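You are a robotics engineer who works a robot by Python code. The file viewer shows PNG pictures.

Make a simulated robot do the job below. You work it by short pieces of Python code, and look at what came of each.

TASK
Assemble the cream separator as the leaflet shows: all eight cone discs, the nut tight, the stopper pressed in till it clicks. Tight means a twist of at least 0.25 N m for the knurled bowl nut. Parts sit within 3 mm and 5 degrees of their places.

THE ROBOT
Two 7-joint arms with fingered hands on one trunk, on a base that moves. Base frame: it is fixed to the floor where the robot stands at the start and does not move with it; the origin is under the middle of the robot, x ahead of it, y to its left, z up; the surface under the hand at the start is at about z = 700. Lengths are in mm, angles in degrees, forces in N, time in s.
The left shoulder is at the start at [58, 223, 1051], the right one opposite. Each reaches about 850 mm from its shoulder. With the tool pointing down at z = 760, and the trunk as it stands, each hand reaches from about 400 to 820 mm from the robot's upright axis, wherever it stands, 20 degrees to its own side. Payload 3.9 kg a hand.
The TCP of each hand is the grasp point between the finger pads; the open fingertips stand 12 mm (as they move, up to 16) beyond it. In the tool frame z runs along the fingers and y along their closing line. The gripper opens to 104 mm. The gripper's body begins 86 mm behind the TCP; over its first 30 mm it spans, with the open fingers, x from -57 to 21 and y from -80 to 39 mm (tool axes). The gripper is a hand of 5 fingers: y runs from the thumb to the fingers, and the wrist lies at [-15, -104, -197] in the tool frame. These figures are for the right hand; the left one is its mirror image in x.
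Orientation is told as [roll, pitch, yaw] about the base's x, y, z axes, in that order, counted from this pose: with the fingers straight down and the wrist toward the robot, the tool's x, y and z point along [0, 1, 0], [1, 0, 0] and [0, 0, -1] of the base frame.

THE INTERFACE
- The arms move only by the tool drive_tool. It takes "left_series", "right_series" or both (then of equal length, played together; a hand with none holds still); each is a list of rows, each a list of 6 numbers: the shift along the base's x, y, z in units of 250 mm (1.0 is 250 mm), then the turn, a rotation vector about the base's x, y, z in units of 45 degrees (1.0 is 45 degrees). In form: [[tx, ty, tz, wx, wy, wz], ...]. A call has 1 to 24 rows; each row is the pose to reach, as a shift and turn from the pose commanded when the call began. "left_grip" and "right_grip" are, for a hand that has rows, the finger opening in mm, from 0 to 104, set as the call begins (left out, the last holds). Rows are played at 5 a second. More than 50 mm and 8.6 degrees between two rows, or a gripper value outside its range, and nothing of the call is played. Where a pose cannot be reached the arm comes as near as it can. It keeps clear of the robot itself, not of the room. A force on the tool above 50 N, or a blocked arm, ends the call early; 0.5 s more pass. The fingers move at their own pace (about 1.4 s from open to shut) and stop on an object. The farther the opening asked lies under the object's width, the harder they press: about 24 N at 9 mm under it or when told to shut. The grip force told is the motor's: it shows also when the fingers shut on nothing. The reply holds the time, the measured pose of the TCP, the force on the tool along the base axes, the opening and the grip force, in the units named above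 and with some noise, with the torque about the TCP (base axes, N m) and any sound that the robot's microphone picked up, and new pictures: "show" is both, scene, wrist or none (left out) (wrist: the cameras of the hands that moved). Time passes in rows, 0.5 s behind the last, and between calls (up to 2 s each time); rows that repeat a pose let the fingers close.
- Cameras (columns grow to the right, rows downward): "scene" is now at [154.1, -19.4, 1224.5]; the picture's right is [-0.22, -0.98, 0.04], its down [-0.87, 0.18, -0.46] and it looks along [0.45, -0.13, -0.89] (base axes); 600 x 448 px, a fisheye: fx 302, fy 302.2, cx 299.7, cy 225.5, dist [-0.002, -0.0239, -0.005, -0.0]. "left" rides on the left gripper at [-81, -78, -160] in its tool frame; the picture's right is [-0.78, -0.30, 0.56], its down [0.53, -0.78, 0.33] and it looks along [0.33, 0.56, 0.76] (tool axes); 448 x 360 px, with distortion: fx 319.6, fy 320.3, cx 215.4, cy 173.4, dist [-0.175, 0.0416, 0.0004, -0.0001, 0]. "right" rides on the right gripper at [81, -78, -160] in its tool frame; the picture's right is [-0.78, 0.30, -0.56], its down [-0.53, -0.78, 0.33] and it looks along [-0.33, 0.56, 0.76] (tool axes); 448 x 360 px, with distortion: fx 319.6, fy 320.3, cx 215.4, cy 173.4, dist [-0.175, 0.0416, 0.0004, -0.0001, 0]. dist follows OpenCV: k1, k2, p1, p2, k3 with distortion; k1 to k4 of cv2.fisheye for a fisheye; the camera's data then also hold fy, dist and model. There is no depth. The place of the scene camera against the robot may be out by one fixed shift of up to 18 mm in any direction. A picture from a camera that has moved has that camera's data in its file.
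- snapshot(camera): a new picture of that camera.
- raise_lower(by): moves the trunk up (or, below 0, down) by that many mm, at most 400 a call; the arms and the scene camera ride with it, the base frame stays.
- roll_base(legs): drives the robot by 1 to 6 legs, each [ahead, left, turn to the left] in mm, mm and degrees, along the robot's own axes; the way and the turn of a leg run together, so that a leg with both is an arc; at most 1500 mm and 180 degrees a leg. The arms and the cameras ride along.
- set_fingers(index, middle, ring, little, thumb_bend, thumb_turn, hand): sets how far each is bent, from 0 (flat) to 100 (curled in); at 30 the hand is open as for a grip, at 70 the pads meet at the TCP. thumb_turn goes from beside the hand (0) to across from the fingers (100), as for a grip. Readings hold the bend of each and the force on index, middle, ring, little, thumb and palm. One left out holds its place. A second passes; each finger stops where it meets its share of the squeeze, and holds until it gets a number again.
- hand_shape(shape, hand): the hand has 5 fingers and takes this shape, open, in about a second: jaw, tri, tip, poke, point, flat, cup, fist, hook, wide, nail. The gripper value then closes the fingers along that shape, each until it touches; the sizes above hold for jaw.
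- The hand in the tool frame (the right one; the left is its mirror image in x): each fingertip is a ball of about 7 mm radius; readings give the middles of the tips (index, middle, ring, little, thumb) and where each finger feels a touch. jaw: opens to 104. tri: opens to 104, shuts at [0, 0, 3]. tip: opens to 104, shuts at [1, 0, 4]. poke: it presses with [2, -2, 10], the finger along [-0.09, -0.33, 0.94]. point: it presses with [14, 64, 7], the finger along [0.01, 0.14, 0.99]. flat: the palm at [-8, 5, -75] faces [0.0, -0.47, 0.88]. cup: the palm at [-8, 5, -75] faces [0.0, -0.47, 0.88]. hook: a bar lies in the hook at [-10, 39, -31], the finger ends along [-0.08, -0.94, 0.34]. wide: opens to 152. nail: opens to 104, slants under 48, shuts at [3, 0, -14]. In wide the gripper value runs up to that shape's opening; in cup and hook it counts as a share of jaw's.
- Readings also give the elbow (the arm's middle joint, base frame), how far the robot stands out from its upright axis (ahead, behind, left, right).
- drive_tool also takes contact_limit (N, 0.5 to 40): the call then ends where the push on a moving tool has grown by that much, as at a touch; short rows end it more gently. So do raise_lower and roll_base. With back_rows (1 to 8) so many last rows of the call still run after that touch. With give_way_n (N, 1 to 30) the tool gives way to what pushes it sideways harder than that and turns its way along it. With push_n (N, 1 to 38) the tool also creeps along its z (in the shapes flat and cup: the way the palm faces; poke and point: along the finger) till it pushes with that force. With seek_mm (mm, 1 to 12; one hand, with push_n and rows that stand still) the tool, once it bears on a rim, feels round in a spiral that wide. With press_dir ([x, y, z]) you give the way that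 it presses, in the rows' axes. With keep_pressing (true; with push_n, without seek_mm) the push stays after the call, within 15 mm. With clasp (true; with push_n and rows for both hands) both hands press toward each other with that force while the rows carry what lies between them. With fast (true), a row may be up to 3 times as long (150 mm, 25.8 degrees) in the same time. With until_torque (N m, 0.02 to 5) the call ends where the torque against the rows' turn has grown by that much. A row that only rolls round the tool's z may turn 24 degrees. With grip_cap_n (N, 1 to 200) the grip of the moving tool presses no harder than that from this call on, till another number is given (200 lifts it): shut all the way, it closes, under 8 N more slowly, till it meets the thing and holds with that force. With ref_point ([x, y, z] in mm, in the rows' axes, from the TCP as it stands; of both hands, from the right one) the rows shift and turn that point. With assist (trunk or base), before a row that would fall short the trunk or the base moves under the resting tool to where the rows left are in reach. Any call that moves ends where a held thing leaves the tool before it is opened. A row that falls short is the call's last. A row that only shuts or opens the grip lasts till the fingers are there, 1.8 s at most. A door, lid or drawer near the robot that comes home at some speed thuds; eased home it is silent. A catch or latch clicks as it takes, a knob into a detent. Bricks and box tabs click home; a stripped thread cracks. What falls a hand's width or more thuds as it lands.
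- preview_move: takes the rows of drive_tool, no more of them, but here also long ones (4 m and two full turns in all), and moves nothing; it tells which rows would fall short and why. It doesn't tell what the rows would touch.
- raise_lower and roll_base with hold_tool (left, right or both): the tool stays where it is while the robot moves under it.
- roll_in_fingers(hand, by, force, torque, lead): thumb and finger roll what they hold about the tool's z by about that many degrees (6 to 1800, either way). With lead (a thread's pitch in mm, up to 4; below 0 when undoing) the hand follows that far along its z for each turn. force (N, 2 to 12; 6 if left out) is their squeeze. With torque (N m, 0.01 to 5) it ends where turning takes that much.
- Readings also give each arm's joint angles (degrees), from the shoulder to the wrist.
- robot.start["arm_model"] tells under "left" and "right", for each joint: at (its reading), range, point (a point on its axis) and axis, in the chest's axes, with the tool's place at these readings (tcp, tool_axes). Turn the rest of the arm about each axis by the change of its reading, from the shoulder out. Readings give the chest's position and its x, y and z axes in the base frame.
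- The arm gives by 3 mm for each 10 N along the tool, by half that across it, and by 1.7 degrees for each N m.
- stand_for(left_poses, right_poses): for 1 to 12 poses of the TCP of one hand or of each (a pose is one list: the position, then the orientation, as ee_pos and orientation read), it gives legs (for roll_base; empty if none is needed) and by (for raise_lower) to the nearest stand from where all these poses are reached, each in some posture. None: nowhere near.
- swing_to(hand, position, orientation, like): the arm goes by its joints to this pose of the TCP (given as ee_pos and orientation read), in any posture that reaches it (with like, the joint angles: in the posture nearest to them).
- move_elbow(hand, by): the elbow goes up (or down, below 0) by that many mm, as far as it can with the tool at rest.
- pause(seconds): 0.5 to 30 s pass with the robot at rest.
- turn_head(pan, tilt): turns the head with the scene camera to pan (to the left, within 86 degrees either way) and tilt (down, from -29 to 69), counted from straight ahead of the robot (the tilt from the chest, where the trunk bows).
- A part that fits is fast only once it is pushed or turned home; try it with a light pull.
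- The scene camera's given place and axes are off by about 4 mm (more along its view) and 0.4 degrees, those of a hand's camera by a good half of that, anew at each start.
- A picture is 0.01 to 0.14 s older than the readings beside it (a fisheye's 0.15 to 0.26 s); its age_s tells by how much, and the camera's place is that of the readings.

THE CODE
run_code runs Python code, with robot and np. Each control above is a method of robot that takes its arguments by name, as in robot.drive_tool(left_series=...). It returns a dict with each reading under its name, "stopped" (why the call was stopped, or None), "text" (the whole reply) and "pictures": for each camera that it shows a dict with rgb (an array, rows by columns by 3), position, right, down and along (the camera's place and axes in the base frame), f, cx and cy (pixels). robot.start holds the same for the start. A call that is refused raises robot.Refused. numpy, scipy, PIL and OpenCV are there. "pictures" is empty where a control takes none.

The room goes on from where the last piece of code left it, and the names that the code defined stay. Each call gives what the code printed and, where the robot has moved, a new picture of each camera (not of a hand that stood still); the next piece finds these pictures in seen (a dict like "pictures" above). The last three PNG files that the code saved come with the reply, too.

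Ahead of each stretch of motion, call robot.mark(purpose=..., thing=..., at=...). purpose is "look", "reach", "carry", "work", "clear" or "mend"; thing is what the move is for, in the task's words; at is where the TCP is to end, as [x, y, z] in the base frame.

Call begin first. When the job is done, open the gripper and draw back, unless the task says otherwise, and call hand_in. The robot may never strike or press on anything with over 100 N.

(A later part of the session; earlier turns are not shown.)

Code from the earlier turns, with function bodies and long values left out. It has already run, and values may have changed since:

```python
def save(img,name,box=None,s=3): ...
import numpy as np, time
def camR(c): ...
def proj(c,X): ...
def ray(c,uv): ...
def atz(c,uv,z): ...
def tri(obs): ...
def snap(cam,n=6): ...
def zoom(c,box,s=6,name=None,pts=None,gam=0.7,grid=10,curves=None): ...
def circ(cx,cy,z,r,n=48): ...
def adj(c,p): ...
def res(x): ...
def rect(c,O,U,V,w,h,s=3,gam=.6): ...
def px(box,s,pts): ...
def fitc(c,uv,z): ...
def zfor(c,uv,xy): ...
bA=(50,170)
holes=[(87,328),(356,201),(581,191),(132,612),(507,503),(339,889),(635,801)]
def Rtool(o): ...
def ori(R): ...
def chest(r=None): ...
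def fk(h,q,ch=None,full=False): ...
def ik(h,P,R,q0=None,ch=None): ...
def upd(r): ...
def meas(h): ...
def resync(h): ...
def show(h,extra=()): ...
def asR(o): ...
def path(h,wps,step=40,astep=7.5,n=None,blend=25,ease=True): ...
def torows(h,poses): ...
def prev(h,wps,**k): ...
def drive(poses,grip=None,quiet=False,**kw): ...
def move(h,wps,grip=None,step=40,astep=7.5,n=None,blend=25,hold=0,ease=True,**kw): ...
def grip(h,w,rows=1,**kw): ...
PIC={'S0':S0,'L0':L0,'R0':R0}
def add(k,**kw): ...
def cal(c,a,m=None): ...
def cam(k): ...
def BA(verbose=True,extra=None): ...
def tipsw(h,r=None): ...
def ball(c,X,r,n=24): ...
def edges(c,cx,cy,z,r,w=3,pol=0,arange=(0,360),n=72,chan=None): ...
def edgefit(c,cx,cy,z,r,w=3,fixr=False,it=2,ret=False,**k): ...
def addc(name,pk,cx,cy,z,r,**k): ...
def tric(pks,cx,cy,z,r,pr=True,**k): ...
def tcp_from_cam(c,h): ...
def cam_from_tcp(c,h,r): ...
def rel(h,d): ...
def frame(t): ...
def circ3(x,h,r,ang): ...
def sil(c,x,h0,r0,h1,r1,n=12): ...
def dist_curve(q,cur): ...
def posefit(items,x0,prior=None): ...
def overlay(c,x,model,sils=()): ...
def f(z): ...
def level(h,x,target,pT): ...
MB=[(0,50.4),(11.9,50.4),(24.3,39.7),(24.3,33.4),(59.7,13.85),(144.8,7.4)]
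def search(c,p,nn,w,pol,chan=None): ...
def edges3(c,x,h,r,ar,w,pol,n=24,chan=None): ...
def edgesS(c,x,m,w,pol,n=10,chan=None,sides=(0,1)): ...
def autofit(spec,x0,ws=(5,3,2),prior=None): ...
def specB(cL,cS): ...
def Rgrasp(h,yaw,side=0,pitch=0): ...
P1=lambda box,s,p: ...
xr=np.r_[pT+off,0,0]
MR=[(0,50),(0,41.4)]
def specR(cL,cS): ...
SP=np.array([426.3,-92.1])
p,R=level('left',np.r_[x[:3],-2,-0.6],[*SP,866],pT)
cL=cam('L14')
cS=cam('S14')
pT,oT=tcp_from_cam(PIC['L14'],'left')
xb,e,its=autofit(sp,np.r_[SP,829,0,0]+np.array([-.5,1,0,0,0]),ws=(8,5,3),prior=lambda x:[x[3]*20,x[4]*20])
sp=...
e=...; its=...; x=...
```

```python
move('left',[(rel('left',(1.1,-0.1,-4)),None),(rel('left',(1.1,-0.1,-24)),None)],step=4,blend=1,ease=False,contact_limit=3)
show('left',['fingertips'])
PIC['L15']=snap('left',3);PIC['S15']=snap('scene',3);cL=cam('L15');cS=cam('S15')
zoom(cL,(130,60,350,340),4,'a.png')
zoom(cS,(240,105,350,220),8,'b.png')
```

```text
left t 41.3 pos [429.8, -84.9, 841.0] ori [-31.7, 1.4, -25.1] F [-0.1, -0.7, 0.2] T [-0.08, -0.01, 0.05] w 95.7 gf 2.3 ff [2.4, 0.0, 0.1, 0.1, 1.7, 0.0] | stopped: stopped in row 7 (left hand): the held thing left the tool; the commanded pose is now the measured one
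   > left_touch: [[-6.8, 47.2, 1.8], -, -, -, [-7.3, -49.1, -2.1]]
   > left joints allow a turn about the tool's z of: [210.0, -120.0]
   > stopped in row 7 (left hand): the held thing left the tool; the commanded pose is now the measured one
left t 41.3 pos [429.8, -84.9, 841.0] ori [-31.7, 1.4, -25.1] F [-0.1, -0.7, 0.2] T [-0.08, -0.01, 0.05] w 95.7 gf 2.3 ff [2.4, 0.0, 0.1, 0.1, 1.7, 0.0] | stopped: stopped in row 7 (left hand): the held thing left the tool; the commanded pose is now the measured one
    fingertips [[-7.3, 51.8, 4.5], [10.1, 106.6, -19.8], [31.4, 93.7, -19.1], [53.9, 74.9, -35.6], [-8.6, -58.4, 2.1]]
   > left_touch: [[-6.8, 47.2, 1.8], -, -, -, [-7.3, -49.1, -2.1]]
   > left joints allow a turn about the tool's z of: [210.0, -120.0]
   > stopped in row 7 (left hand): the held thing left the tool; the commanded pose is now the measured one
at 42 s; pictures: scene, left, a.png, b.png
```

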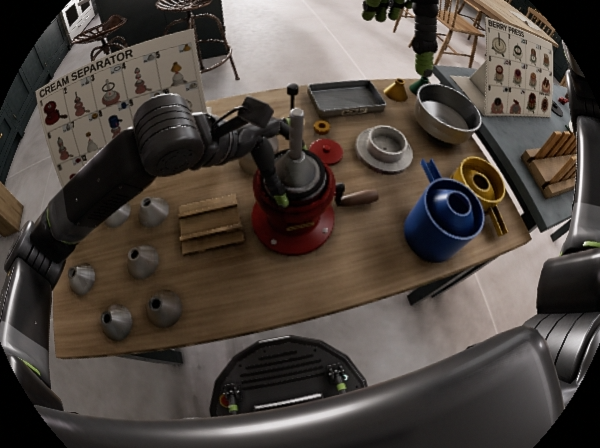

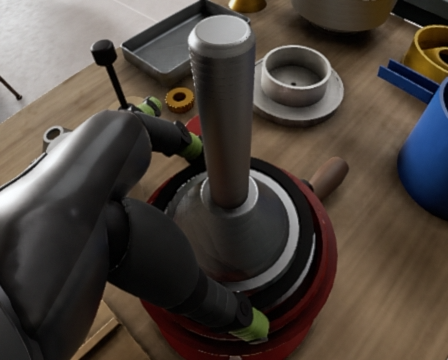

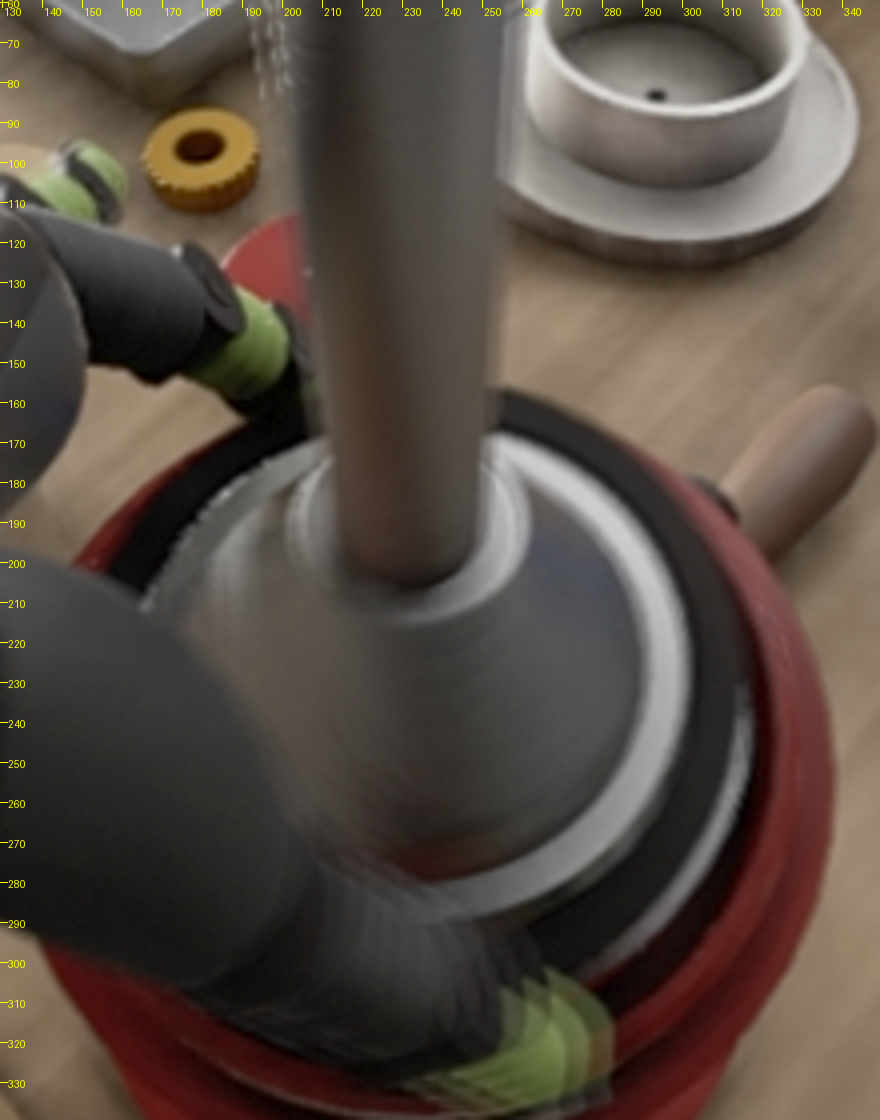

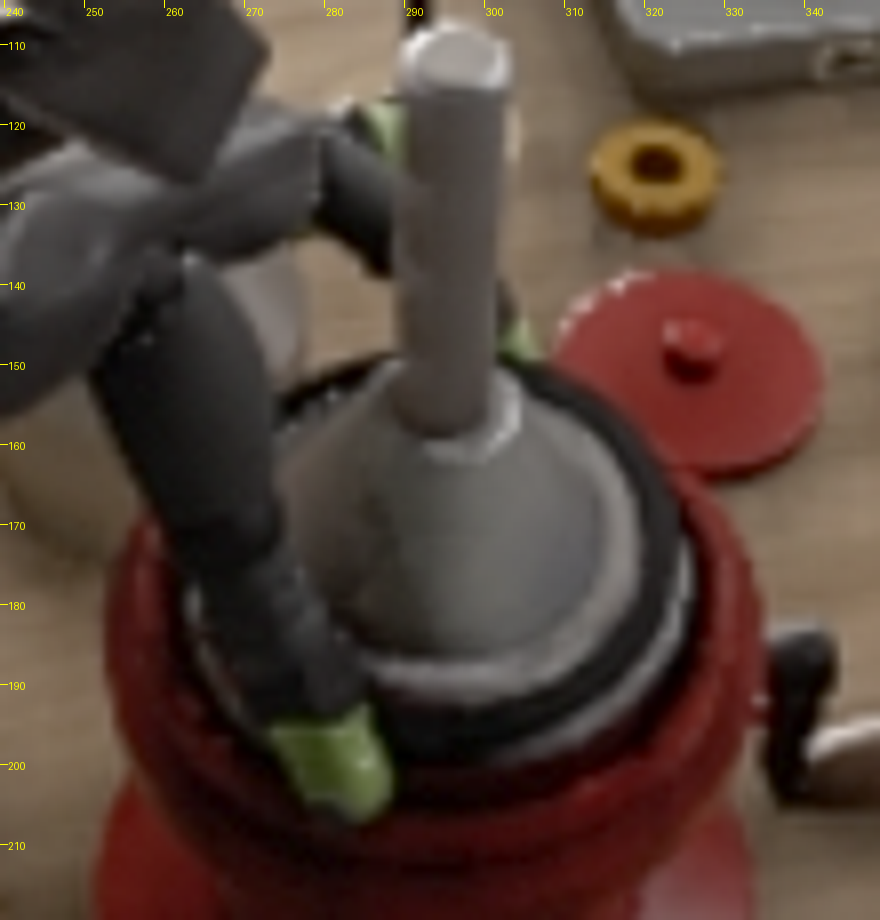

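```python
robot.mark(purpose='clear',thing='rubber ring',at=[430,-85,1000])
upd(robot.set_fingers(index=24,thumb_bend=18,hand='left'))
show('left',['fingertips','bend'])
PIC['L16']=snap('left',2);PIC['S16']=snap('scene',3);cL=cam('L16');cS=cam('S16')
xr=np.r_[SP,829+13.5,0,0]
zoom(cL,(130,60,350,340),4,'a.png',curves=overlay(cL,xr,MR))
zoom(cS,(240,105,350,220),8,'b.png',curves=overlay(cS,xr,MR))
```

```text
left t 43.0 pos [429.8, -85.2, 840.8] ori [-31.7, 1.4, -25.0] F [-0.1, 0.0, 0.2] T [-0.01, 0.03, -0.02] w 119.5 gf 0.2 ff [0.0, 0.0, 0.0, 0.1, 0.0, 0.0] | stopped: None
    fingertips [[-7.8, 63.7, -0.3], [10.4, 102.5, -15.1], [31.7, 94.3, -21.2], [53.9, 74.9, -35.6], [-11.3, -70.0, -1.4]]
    bend [26.0, 1.0, 1.0, 1.0, 26.0, 91.0]
at 43 s; pictures: scene, left, a.png, b.png
```

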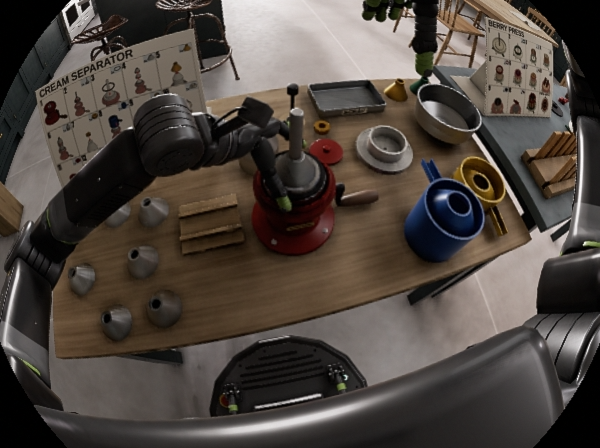

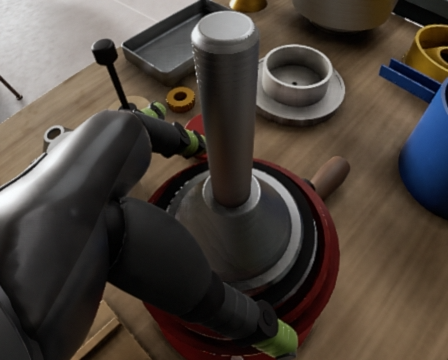

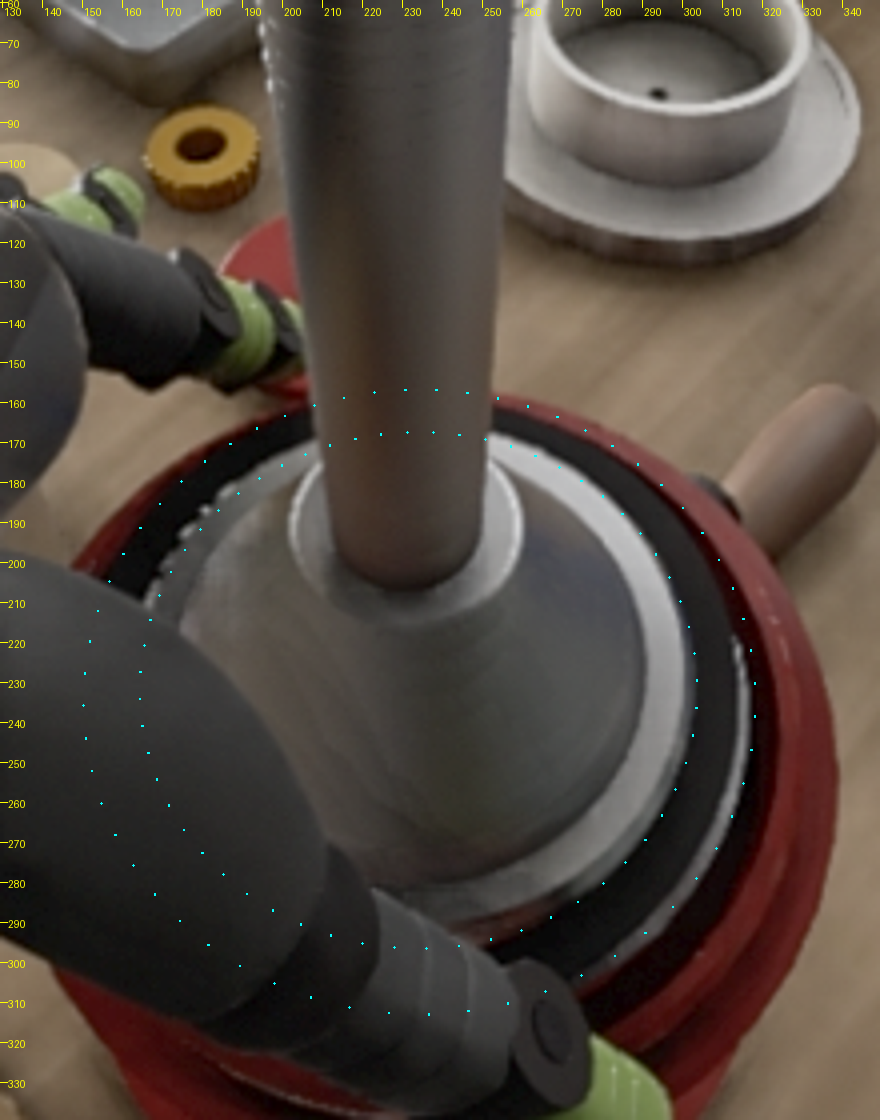

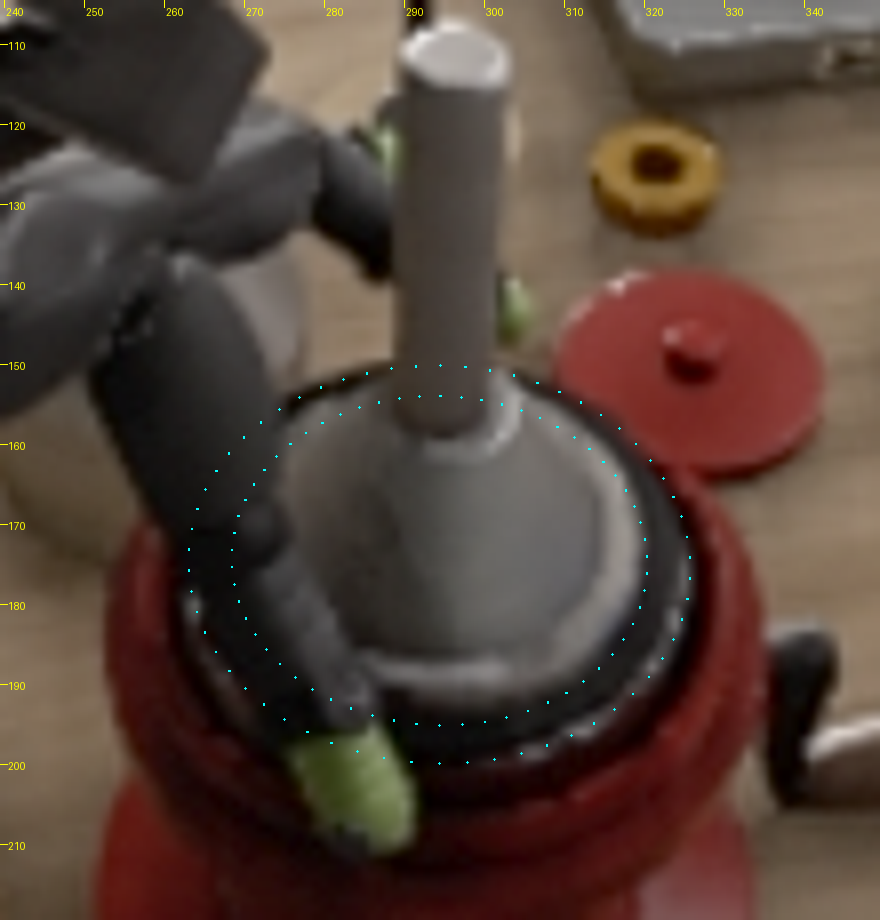

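```python
ZT=699.
c=cam('L10');bb=(125,0)
print('d8 top',fitc(c,px(bb,6,[(117,300),(140,266),(195,252),(240,275),(220,310),(160,325)]),741.6),'hole',fitc(c,px(bb,6,[(136,296),(155,268),(195,260),(221,275),(205,300),(160,310)]),741.6))
print('d8 base',fitc(c,px(bb,6,[(64,470),(75,505),(120,533),(190,543),(260,533)]),ZT))
c=cam('L0');bb=(270,0)
print('d3 base',fitc(c,px(bb,4,[(46,1150),(70,1215),(132,1243),(195,1215),(219,1150),(190,1080),(130,1056),(70,1085)]),ZT))
print('d3 top',fitc(c,px(bb,4,[(60,1147),(94,1112),(127,1147),(94,1183)]),740))
c=cam('S0');DISC=[]
for h in holes:
    p=atz(c,px(bA,6,[h]),740)[0]
    o=edgefit(c,p[0],p[1],ZT,36.7,pol=0,w=2,arange=np.degrees(np.arctan2(-20-p[1],150-p[0]))+np.array([-100,100]));print(p,o);DISC.append(p[:2])
MD=[(0,36.7),(41.5,13.6),(41.5,10)]
zoom(c,(50,170,260,350),6,'a.png',curves=sum([overlay(c,np.r_[d,ZT,0,0],MD) for d in DISC],[]))
```

```text
d8 top [700.7 -45.6 741.6  13.5   0.4] hole [701.7 -46.2 741.6   9.3   0.2]
d8 base [704.6 -49.1 699.   37.9   0.3]
d3 base [500.6 200.6 699.   36.7   0.2]
d3 top [499.7 201.3 740.   13.2   0.1]
[491.05 424.21 740.  ] [492.93 422.01 699.    33.68  46.  ]
[517.41 295.16 740.  ] [518.16 298.95 699.    37.55  50.  ]
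[499.63 199.92 740.  ] [499.72 202.07 699.    37.06  60.  ]
[371.99 381.97 740.  ] [369.55 382.7  699.    35.9   57.  ]
[387.57 223.37 740.  ] [388.2  226.32 699.    37.9   61.  ]
[269.55 288.21 740.  ] [268.58 289.79 699.    36.36  59.  ]
[285.99 181.29 740.  ] [286.81 183.41 699.    37.66  67.  ]
at 43 s; pictures: a.png
```

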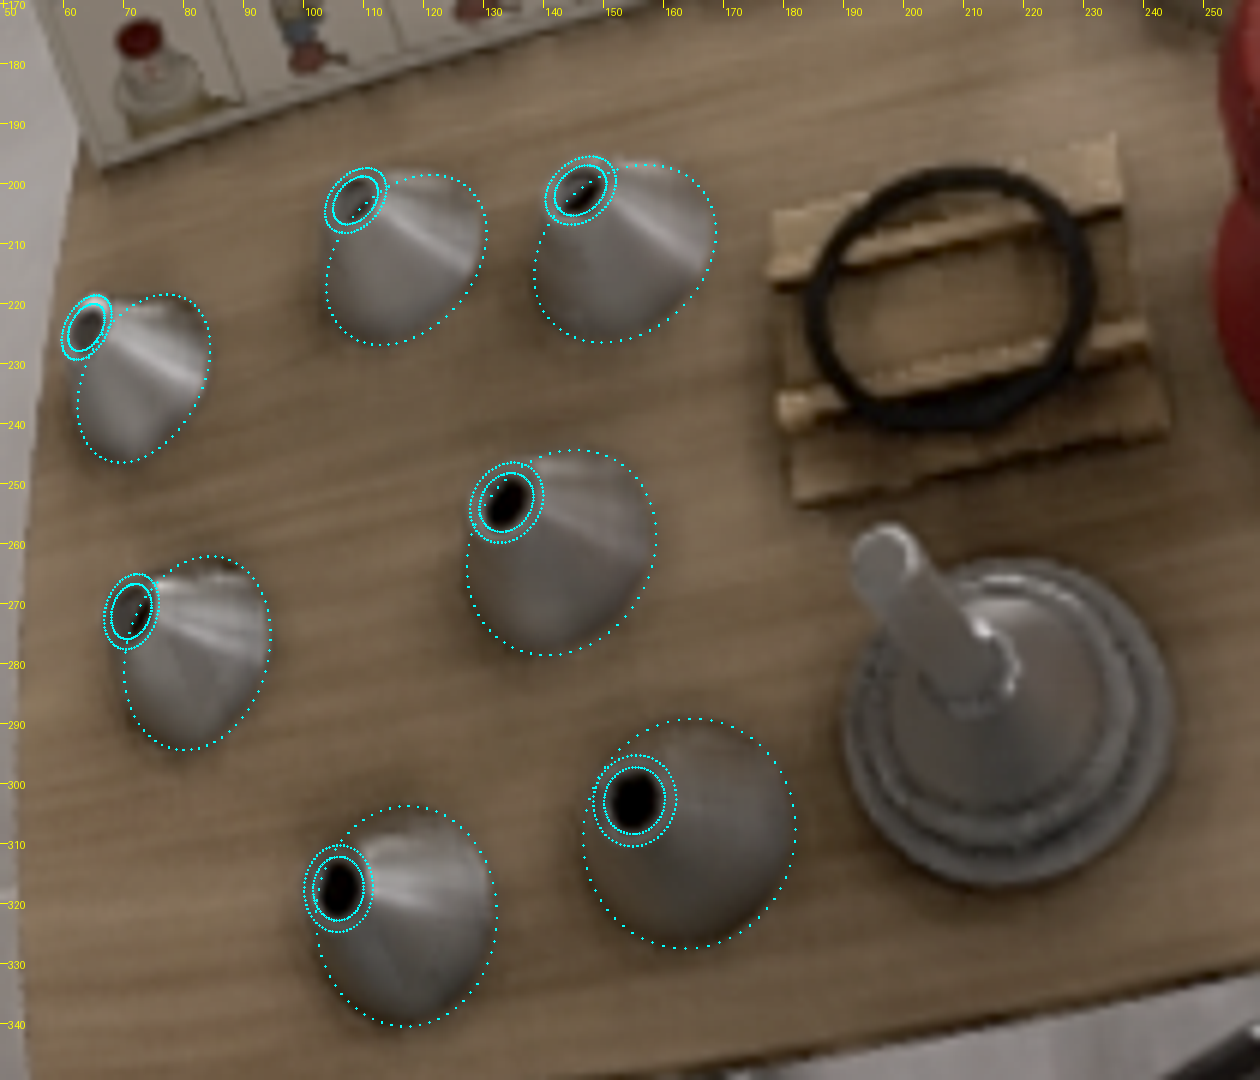

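```python
DISC=[np.array(d) for d in [(491.5,423.5),(517.8,296.5),(500.2,201.2),(371,382.3),(388,224.5),(269,289),(286.4,182.3)]]
Rd=Rtool([0,0,-80])
move('left',[(rel('left',(0,0,35)),None),((462,15,895),None)],step=35,blend=15)
robot.mark(purpose='reach',thing='cone disc',at=[388,224.5,722])
move('left',[((420,140,860),Rgrasp('left',-60,12)),((*DISC[4],785),Rd)],grip=80,grip_cap_n=200)
show('left',['fingertips','bend','shape'])
PIC['L17']=snap('left',3);cL=cam('L17');pT,oT=tcp_from_cam(PIC['L17'],'left');print(pT,oT)
zoom(cL,(0,0,448,360),3,'a.png',grid=20,curves=sum([overlay(cL,np.r_[d,ZT,0,0],MD) for d in DISC[3:]],[]))
```

```text
left t 45.5 pos [464.1, 13.1, 896.1] ori [-31.7, 1.4, -25.0] F [-0.3, -0.3, 0.3] T [0.01, -0.01, 0.04] w 122.5 gf 0.1 ff [0.0, 0.0, 0.0, 0.1, 0.0, 0.0] | stopped: None
   > left joints allow a turn about the tool's z of: [200.0, -160.0]
left t 48.2 pos [389.0, 226.2, 784.9] ori [-0.3, 0.0, -80.1] F [0.0, 0.2, 0.8] T [0.01, -0.04, -0.02] w 81.2 gf 0.0 ff [0.1, 0.0, 0.0, 0.0, 0.0, 0.0] | stopped: None
   > left joints allow a turn about the tool's z of: [170.0, -110.0]
left t 48.2 pos [389.0, 226.2, 784.9] ori [-0.3, 0.0, -80.1] F [0.0, 0.2, 0.8] T [0.01, -0.04, -0.02] w 81.2 gf 0.0 ff [0.1, 0.0, 0.0, 0.0, 0.0, 0.0] | stopped: None
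    fingertips [[-8.8, 46.3, 4.0], [9.3, 46.1, 3.6], [25.5, -7.1, -54.7], [36.0, -7.7, -63.3], [-0.4, -47.7, 3.1]]
    bend [39.0, 39.0, 95.0, 96.0, 38.0, 99.0]
    shape tri
   > left joints allow a turn about the tool's z of: [170.0, -110.0]
[390.91 224.89 784.91] [ -0.12   0.02 -80.16]
at 48 s; pictures: scene, left, a.png
```

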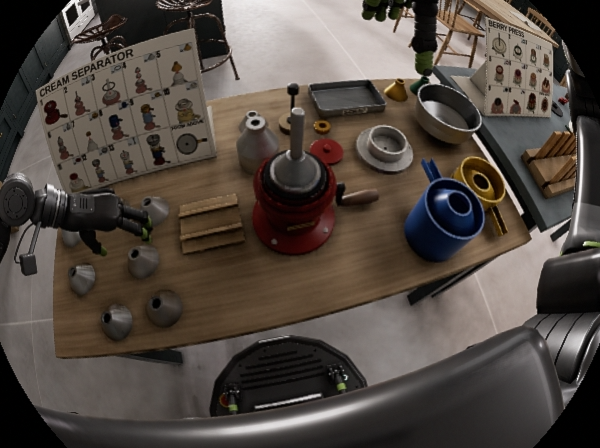

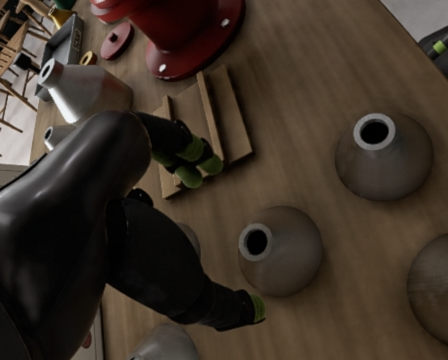

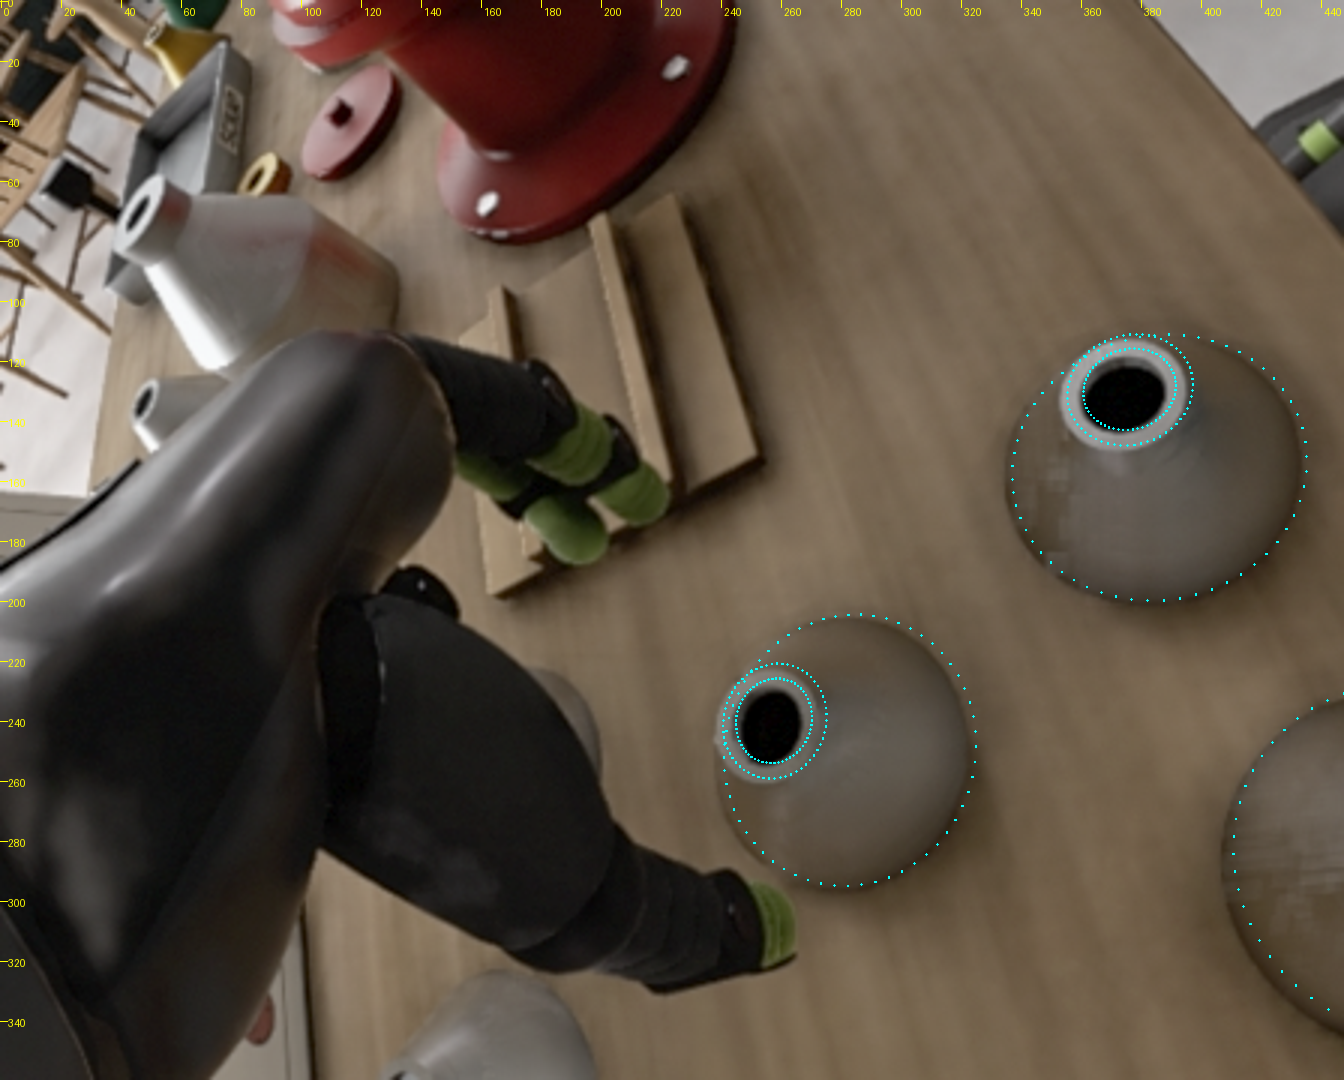

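```python
def specD(c): return [(c,('c',41.5,13.4),(0,360),-1),(c,('c',41.5,9.5),(-100,100),1),(c,('c',0,36.6),(-120,120),0)]
def finddisc(c,d,z0=ZT):
    x,e,its=autofit(specD(c),np.r_[d,z0,0,0],ws=(6,3,2),prior=lambda x:[(x[2]-z0)/1.0,x[3]*20,x[4]*20]);return x,e,its
x,e,its=finddisc(cL,DISC[4]);print(x,e,finddisc(cL,DISC[6])[:2])
for z in(739,741,743): print(edgefit(cL,*x[:2],z,13.4,pol=-1),edgefit(cL,*x[:2],z,9.5,pol=1))
d=np.r_[x[:2],ZT+22]-pT;print(d)
move('left',[(rel('left',(d[0],d[1],-30)),None),(rel('left',d),None)],grip=70,step=25,blend=10)
grip('left',0,grip_cap_n=8)
show('left',['fingertips'])
PIC['L18']=snap('left',2);cL=cam('L18');pT,oT=tcp_from_cam(PIC['L18'],'left');print(pT,oT)
zoom(cL,(150,130,330,320),5,'a.png',curves=overlay(cL,x,MD))
```

```text
[389.9  225.42 700.06  -0.     0.  ] 0.6160564233955828 (array([288.32, 183.48, 700.65,   0.  ,   0.  ]), np.float64(0.5681660114583247))
[390.87 224.7  739.    13.62  70.  ] [390.85 224.7  739.     9.31  59.  ]
[389.97 225.33 741.    13.49  70.  ] [389.95 225.34 741.     9.22  59.  ]
[389.07 225.97 743.    13.35  70.  ] [389.05 225.96 743.     9.13  58.  ]
[ -1.01   0.53 -63.91]
left t 49.5 pos [388.7, 224.7, 721.1] ori [0.1, -0.2, -80.0] F [0.7, -0.3, -0.4] T [0.02, -0.01, -0.01] w 71.6 gf 0.0 ff [0.0, 0.1, 0.0, 0.0, 0.1, 0.0] | stopped: None
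   > left joints allow a turn about the tool's z of: [170.0, -120.0]
left t 51.1 pos [388.5, 225.1, 721.3] ori [0.1, -0.2, -80.0] F [-0.5, 0.8, 1.4] T [-0.02, 0.03, -0.01] w 47.6 gf 5.3 ff [0.9, 1.7, 0.1, 0.0, 2.6, 0.0] | stopped: None
   > left_touch: [[-7.5, 23.1, 7.5], [7.1, 24.1, 8.4], -, -, [1.1, -29.3, 6.3]]
   > left joints allow a turn about the tool's z of: [170.0, -120.0]
left t 51.1 pos [388.5, 225.1, 721.3] ori [0.1, -0.2, -80.0] F [-0.5, 0.8, 1.4] T [-0.02, 0.03, -0.01] w 47.6 gf 5.3 ff [0.9, 1.7, 0.1, 0.0, 2.6, 0.0] | stopped: None
    fingertips [[-8.9, 27.9, 5.1], [10.1, 28.2, 4.5], [25.1, -7.1, -55.7], [37.5, -8.2, -62.0], [0.2, -35.9, 3.0]]
   > left_touch: [[-7.5, 23.1, 7.5], [7.1, 24.1, 8.4], -, -, [1.1, -29.3, 6.3]]
   > left joints allow a turn about the tool's z of: [170.0, -120.0]
[388.34 225.07 721.08] [  0.09  -0.19 -80.19]
at 51 s; pictures: scene, left, a.png
```

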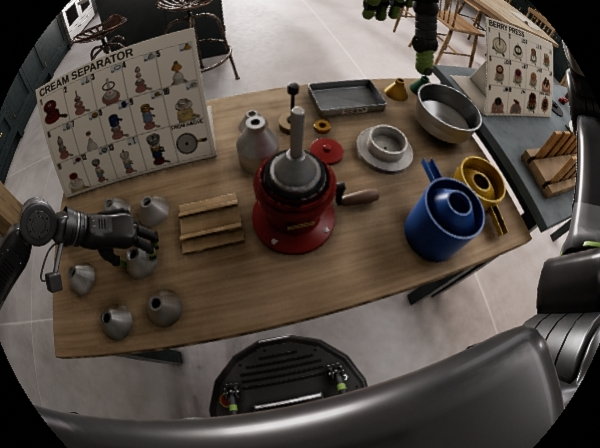

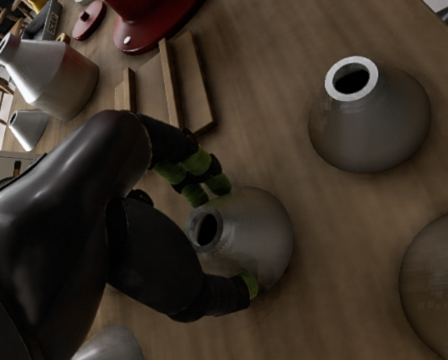

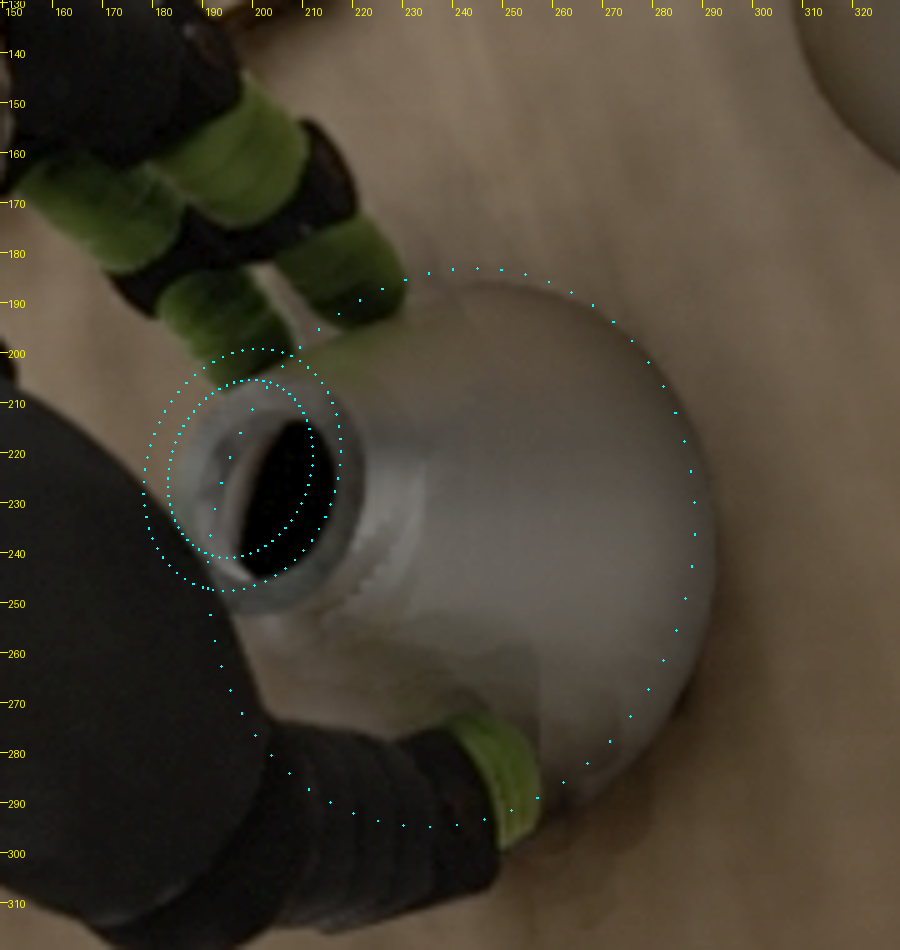

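```python
robot.mark(purpose='carry',thing='cone disc',at=[426.8,-95,905])
move('left',[(rel('left',(0,0,60)),None),((414,30,1005),None),((426.8,-95,1008),None)],step=42,blend=30,hold=1)
show('left',['fingertips'])
PIC['L19']=snap('left',2);PIC['S19']=snap('scene',3);cL=cam('L19');cS=cam('S19');pT,oT=tcp_from_cam(PIC['L19'],'left');print(pT,oT)
x0=np.r_[pT+np.array([-.5,3,-22]),0,0]
zoom(cL,(150,130,380,340),5,'a.png',curves=overlay(cL,x0,MD)+overlay(cL,np.r_[SP,829,0,0],MB))
zoom(cS,(245,50,350,210),7,'b.png',curves=overlay(cS,x0,MD))
```

```text
left t 52.1 pos [386.8, 223.1, 754.9] ori [0.1, -0.3, -80.0] F [-0.7, -0.3, 0.5] T [-0.05, -0.01, 0.0] w 22.5 gf 0.1 ff [0.0, 0.0, 0.0, 0.1, 0.0, 0.0] | stopped: stopped in row 3 (left hand): the held thing left the tool; the commanded pose is now the measured one
   > left joints allow a turn about the tool's z of: [170.0, -160.0]
   > stopped in row 3 (left hand): the held thing left the tool; the commanded pose is now the measured one
left t 52.1 pos [386.8, 223.1, 754.9] ori [0.1, -0.3, -80.0] F [-0.7, -0.3, 0.5] T [-0.05, -0.01, 0.0] w 22.5 gf 0.1 ff [0.0, 0.0, 0.0, 0.1, 0.0, 0.0] | stopped: stopped in row 3 (left hand): the held thing left the tool; the commanded pose is now the measured one
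    fingertips [[-9.4, 18.3, 4.1], [8.7, 17.0, 3.6], [25.0, -7.3, -55.0], [37.5, -8.2, -62.0], [0.2, -22.0, 3.0]]
   > left joints allow a turn about the tool's z of: [170.0, -160.0]
   > stopped in row 3 (left hand): the held thing left the tool; the commanded pose is now the measured one
[388.11 223.56 755.01] [  0.14  -0.23 -80.13]
at 53 s; pictures: scene, left, a.png, b.png
```

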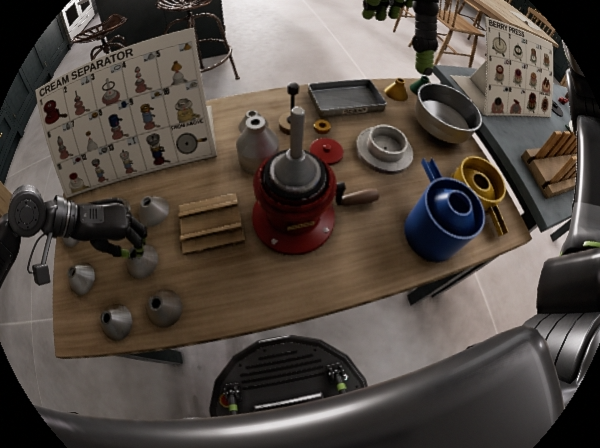

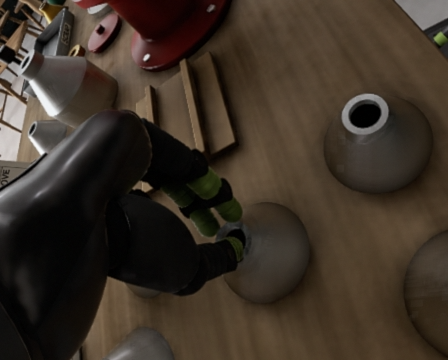

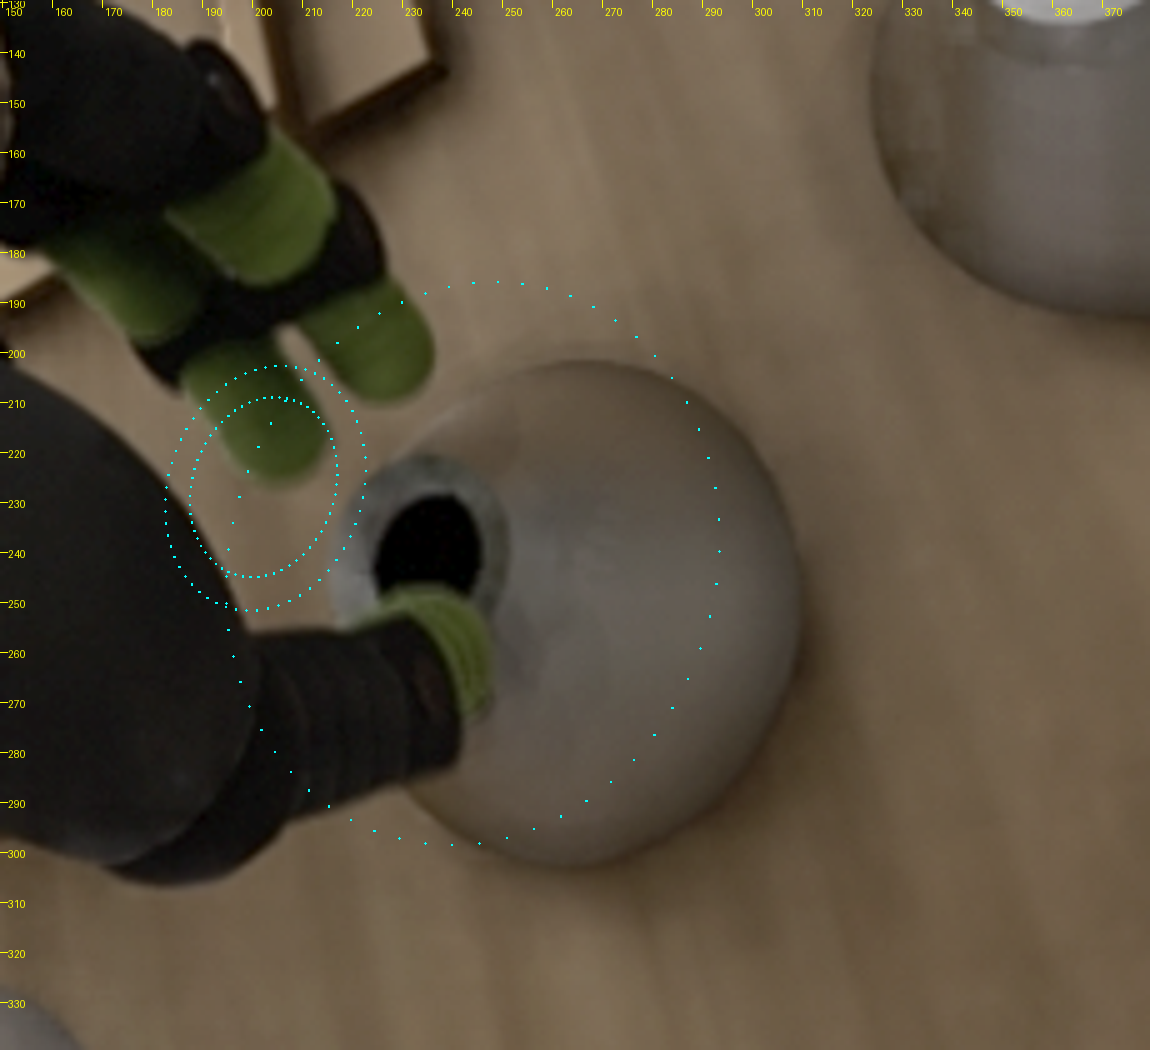

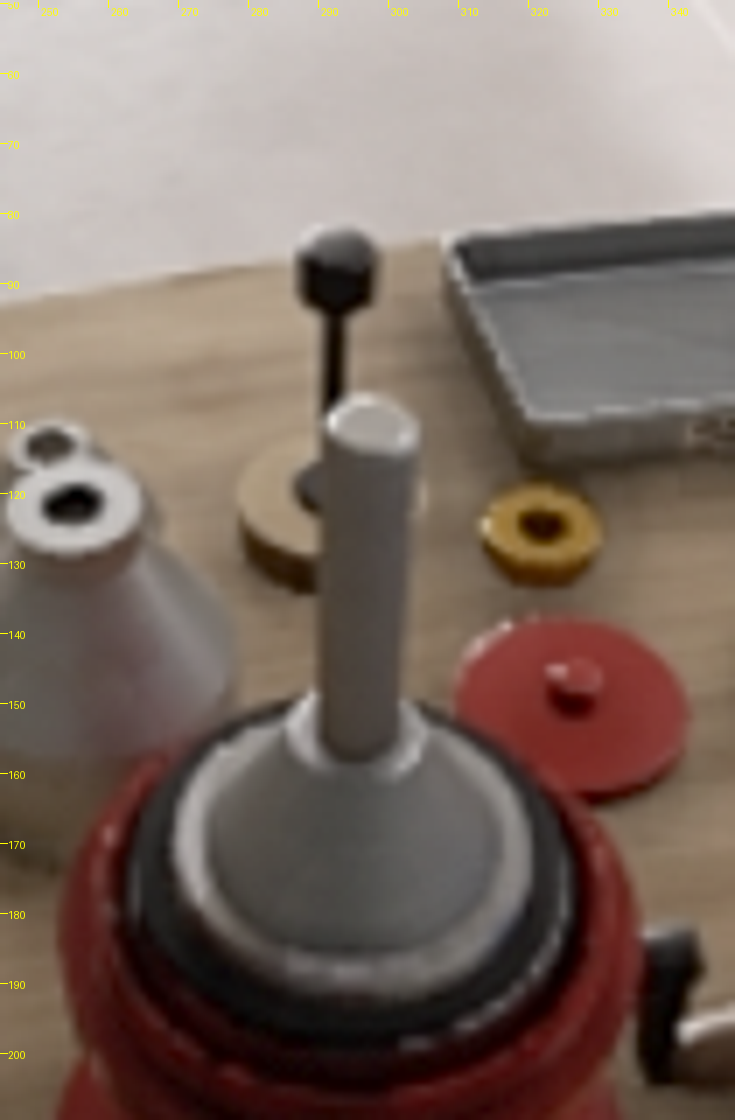

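```python
robot.mark(purpose='mend',thing='cone disc',at=[388,226,716])
x,e,its=finddisc(cL,(388,226));print(x,e)
d=np.r_[x[:2]+np.array([0.3,-2]),ZT+17]-pT;print(d)
move('left',[(rel('left',(d[0],d[1],0)),None),(rel('left',(d[0],d[1],-4)),None),(rel('left',d),None)],grip=74,n=7,blend=0)
grip('left',0,grip_cap_n=200)
show('left',['fingertips'])
upd(robot.pause(seconds=0.6));show('left',['fingertips'])
PIC['L20']=snap('left',2);cL=cam('L20');pT,oT=tcp_from_cam(PIC['L20'],'left');print(pT,oT)
zoom(cL,(150,130,330,320),5,'a.png',curves=overlay(cL,x,MD))
```

```text
[389.05 228.1  699.15  -0.     0.01] 0.7126226327069026
[  1.24   2.54 -39.01]
left t 54.7 pos [389.3, 225.2, 716.3] ori [0.1, -0.2, -80.1] F [-0.8, -0.6, -0.1] T [-0.01, 0.03, 0.01] w 71.6 gf 0.1 ff [0.0, 0.1, 0.0, 0.0, 0.0, 0.0] | stopped: None
   > left joints allow a turn about the tool's z of: [170.0, -120.0]
left t 56.0 pos [389.2, 224.5, 715.7] ori [0.1, -0.2, -80.1] F [-0.2, 0.8, 2.0] T [0.04, -0.02, -0.02] w 53.2 gf 4.9 ff [2.2, 1.3, 0.1, 0.1, 4.3, 0.0] | stopped: None
   > left_touch: [[-6.0, 28.8, 7.2], [8.3, 29.1, 7.2], -, -, [1.2, -30.0, 5.8]]
   > left joints allow a turn about the tool's z of: [170.0, -120.0]
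left t 56.0 pos [389.2, 224.5, 715.7] ori [0.1, -0.2, -80.1] F [-0.2, 0.8, 2.0] T [0.04, -0.02, -0.02] w 53.2 gf 4.9 ff [2.2, 1.3, 0.1, 0.1, 4.3, 0.0] | stopped: None
    fingertips [[-8.4, 32.9, 4.2], [8.4, 34.1, 4.0], [25.3, -7.6, -56.7], [37.2, -8.4, -63.0], [0.6, -35.0, 3.0]]
   > left_touch: [[-6.0, 28.8, 7.2], [8.3, 29.1, 7.2], -, -, [1.2, -30.0, 5.8]]
   > left joints allow a turn about the tool's z of: [170.0, -120.0]
left t 56.6 pos [389.3, 224.3, 715.8] ori [0.1, -0.3, -80.1] F [0.6, 1.1, 3.4] T [-0.02, -0.02, 0.01] w 52.1 gf 5.5 ff [2.1, 2.1, 0.0, 0.0, 4.4, 0.1] | stopped: None
    fingertips [[-8.4, 33.2, 3.8], [9.0, 32.9, 4.2], [25.6, -6.9, -58.5], [35.1, -8.0, -65.0], [0.6, -35.0, 3.0]]
   > left_touch: [[-6.7, 29.3, 7.0], [7.8, 28.6, 6.9], -, -, [0.6, -30.4, 6.2]]
[389.86 223.23 716.64] [  0.17  -0.37 -80.17]
at 57 s; pictures: scene, left, a.png
```

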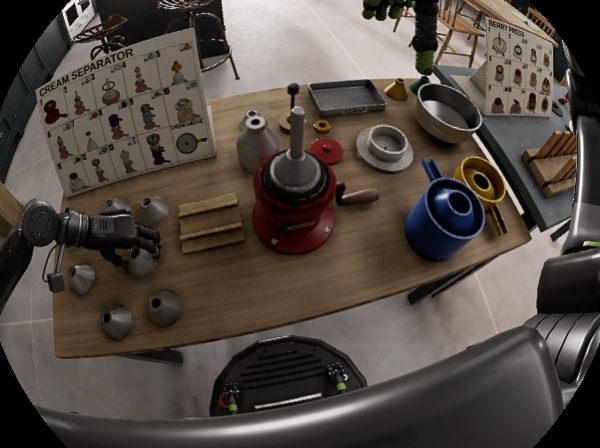

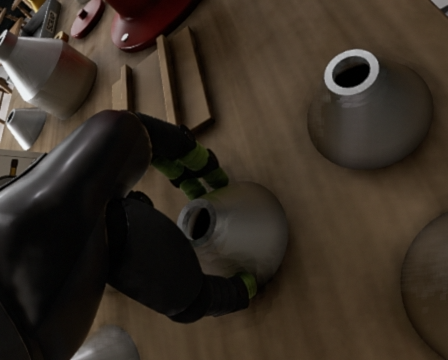

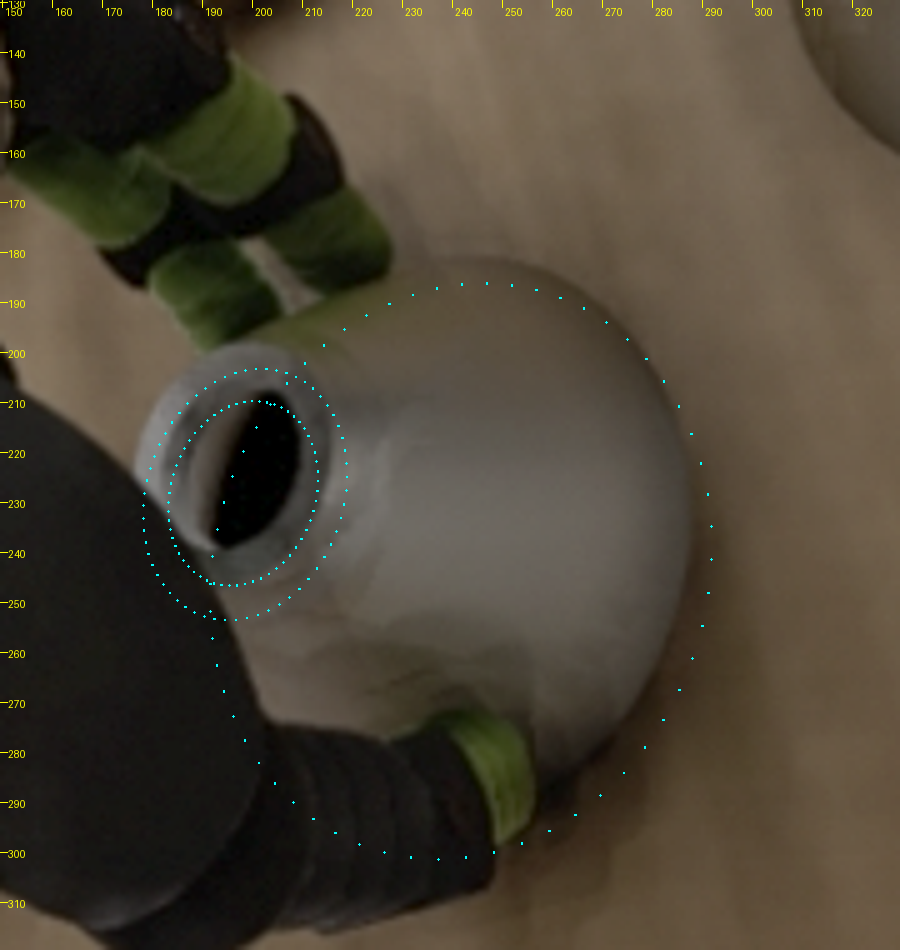

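```python
move('left',[(rel('left',(0,0,8)),None)],n=4,ease=False)
show('left',['fingertips'])
PIC['L21']=snap('left',1);cL=cam('L21');pT,oT=tcp_from_cam(PIC['L21'],'left');print(pT,oT)
zoom(cL,(150,130,330,320),5,'a.png',curves=overlay(cL,np.r_[389.9,224,ZT,0,0],MD))
```

```text
left t 57.9 pos [387.8, 225.5, 723.9] ori [0.1, -0.2, -80.2] F [0.4, 0.2, 0.9] T [-0.04, -0.01, 0.0] w 44.8 gf 4.9 ff [1.4, 2.1, 0.0, 0.0, 3.0, 0.1] | stopped: None
   > left_touch: [[-7.0, 23.6, 6.0], [8.0, 25.5, 7.7], -, -, [1.0, -25.6, 5.6]]
   > left joints allow a turn about the tool's z of: [170.0, -120.0]
left t 57.9 pos [387.8, 225.5, 723.9] ori [0.1, -0.2, -80.2] F [0.4, 0.2, 0.9] T [-0.04, -0.01, 0.0] w 44.8 gf 4.9 ff [1.4, 2.1, 0.0, 0.0, 3.0, 0.1] | stopped: None
    fingertips [[-9.1, 27.8, 3.2], [9.3, 29.3, 4.2], [24.2, -6.6, -59.5], [35.1, -8.0, -65.0], [-0.6, -30.0, 2.8]]
   > left_touch: [[-7.0, 23.6, 6.0], [8.0, 25.5, 7.7], -, -, [1.0, -25.6, 5.6]]
   > left joints allow a turn about the tool's z of: [170.0, -120.0]
[388.66 224.45 724.52] [  0.12  -0.18 -80.17]
at 58 s; pictures: scene, left, a.png
```

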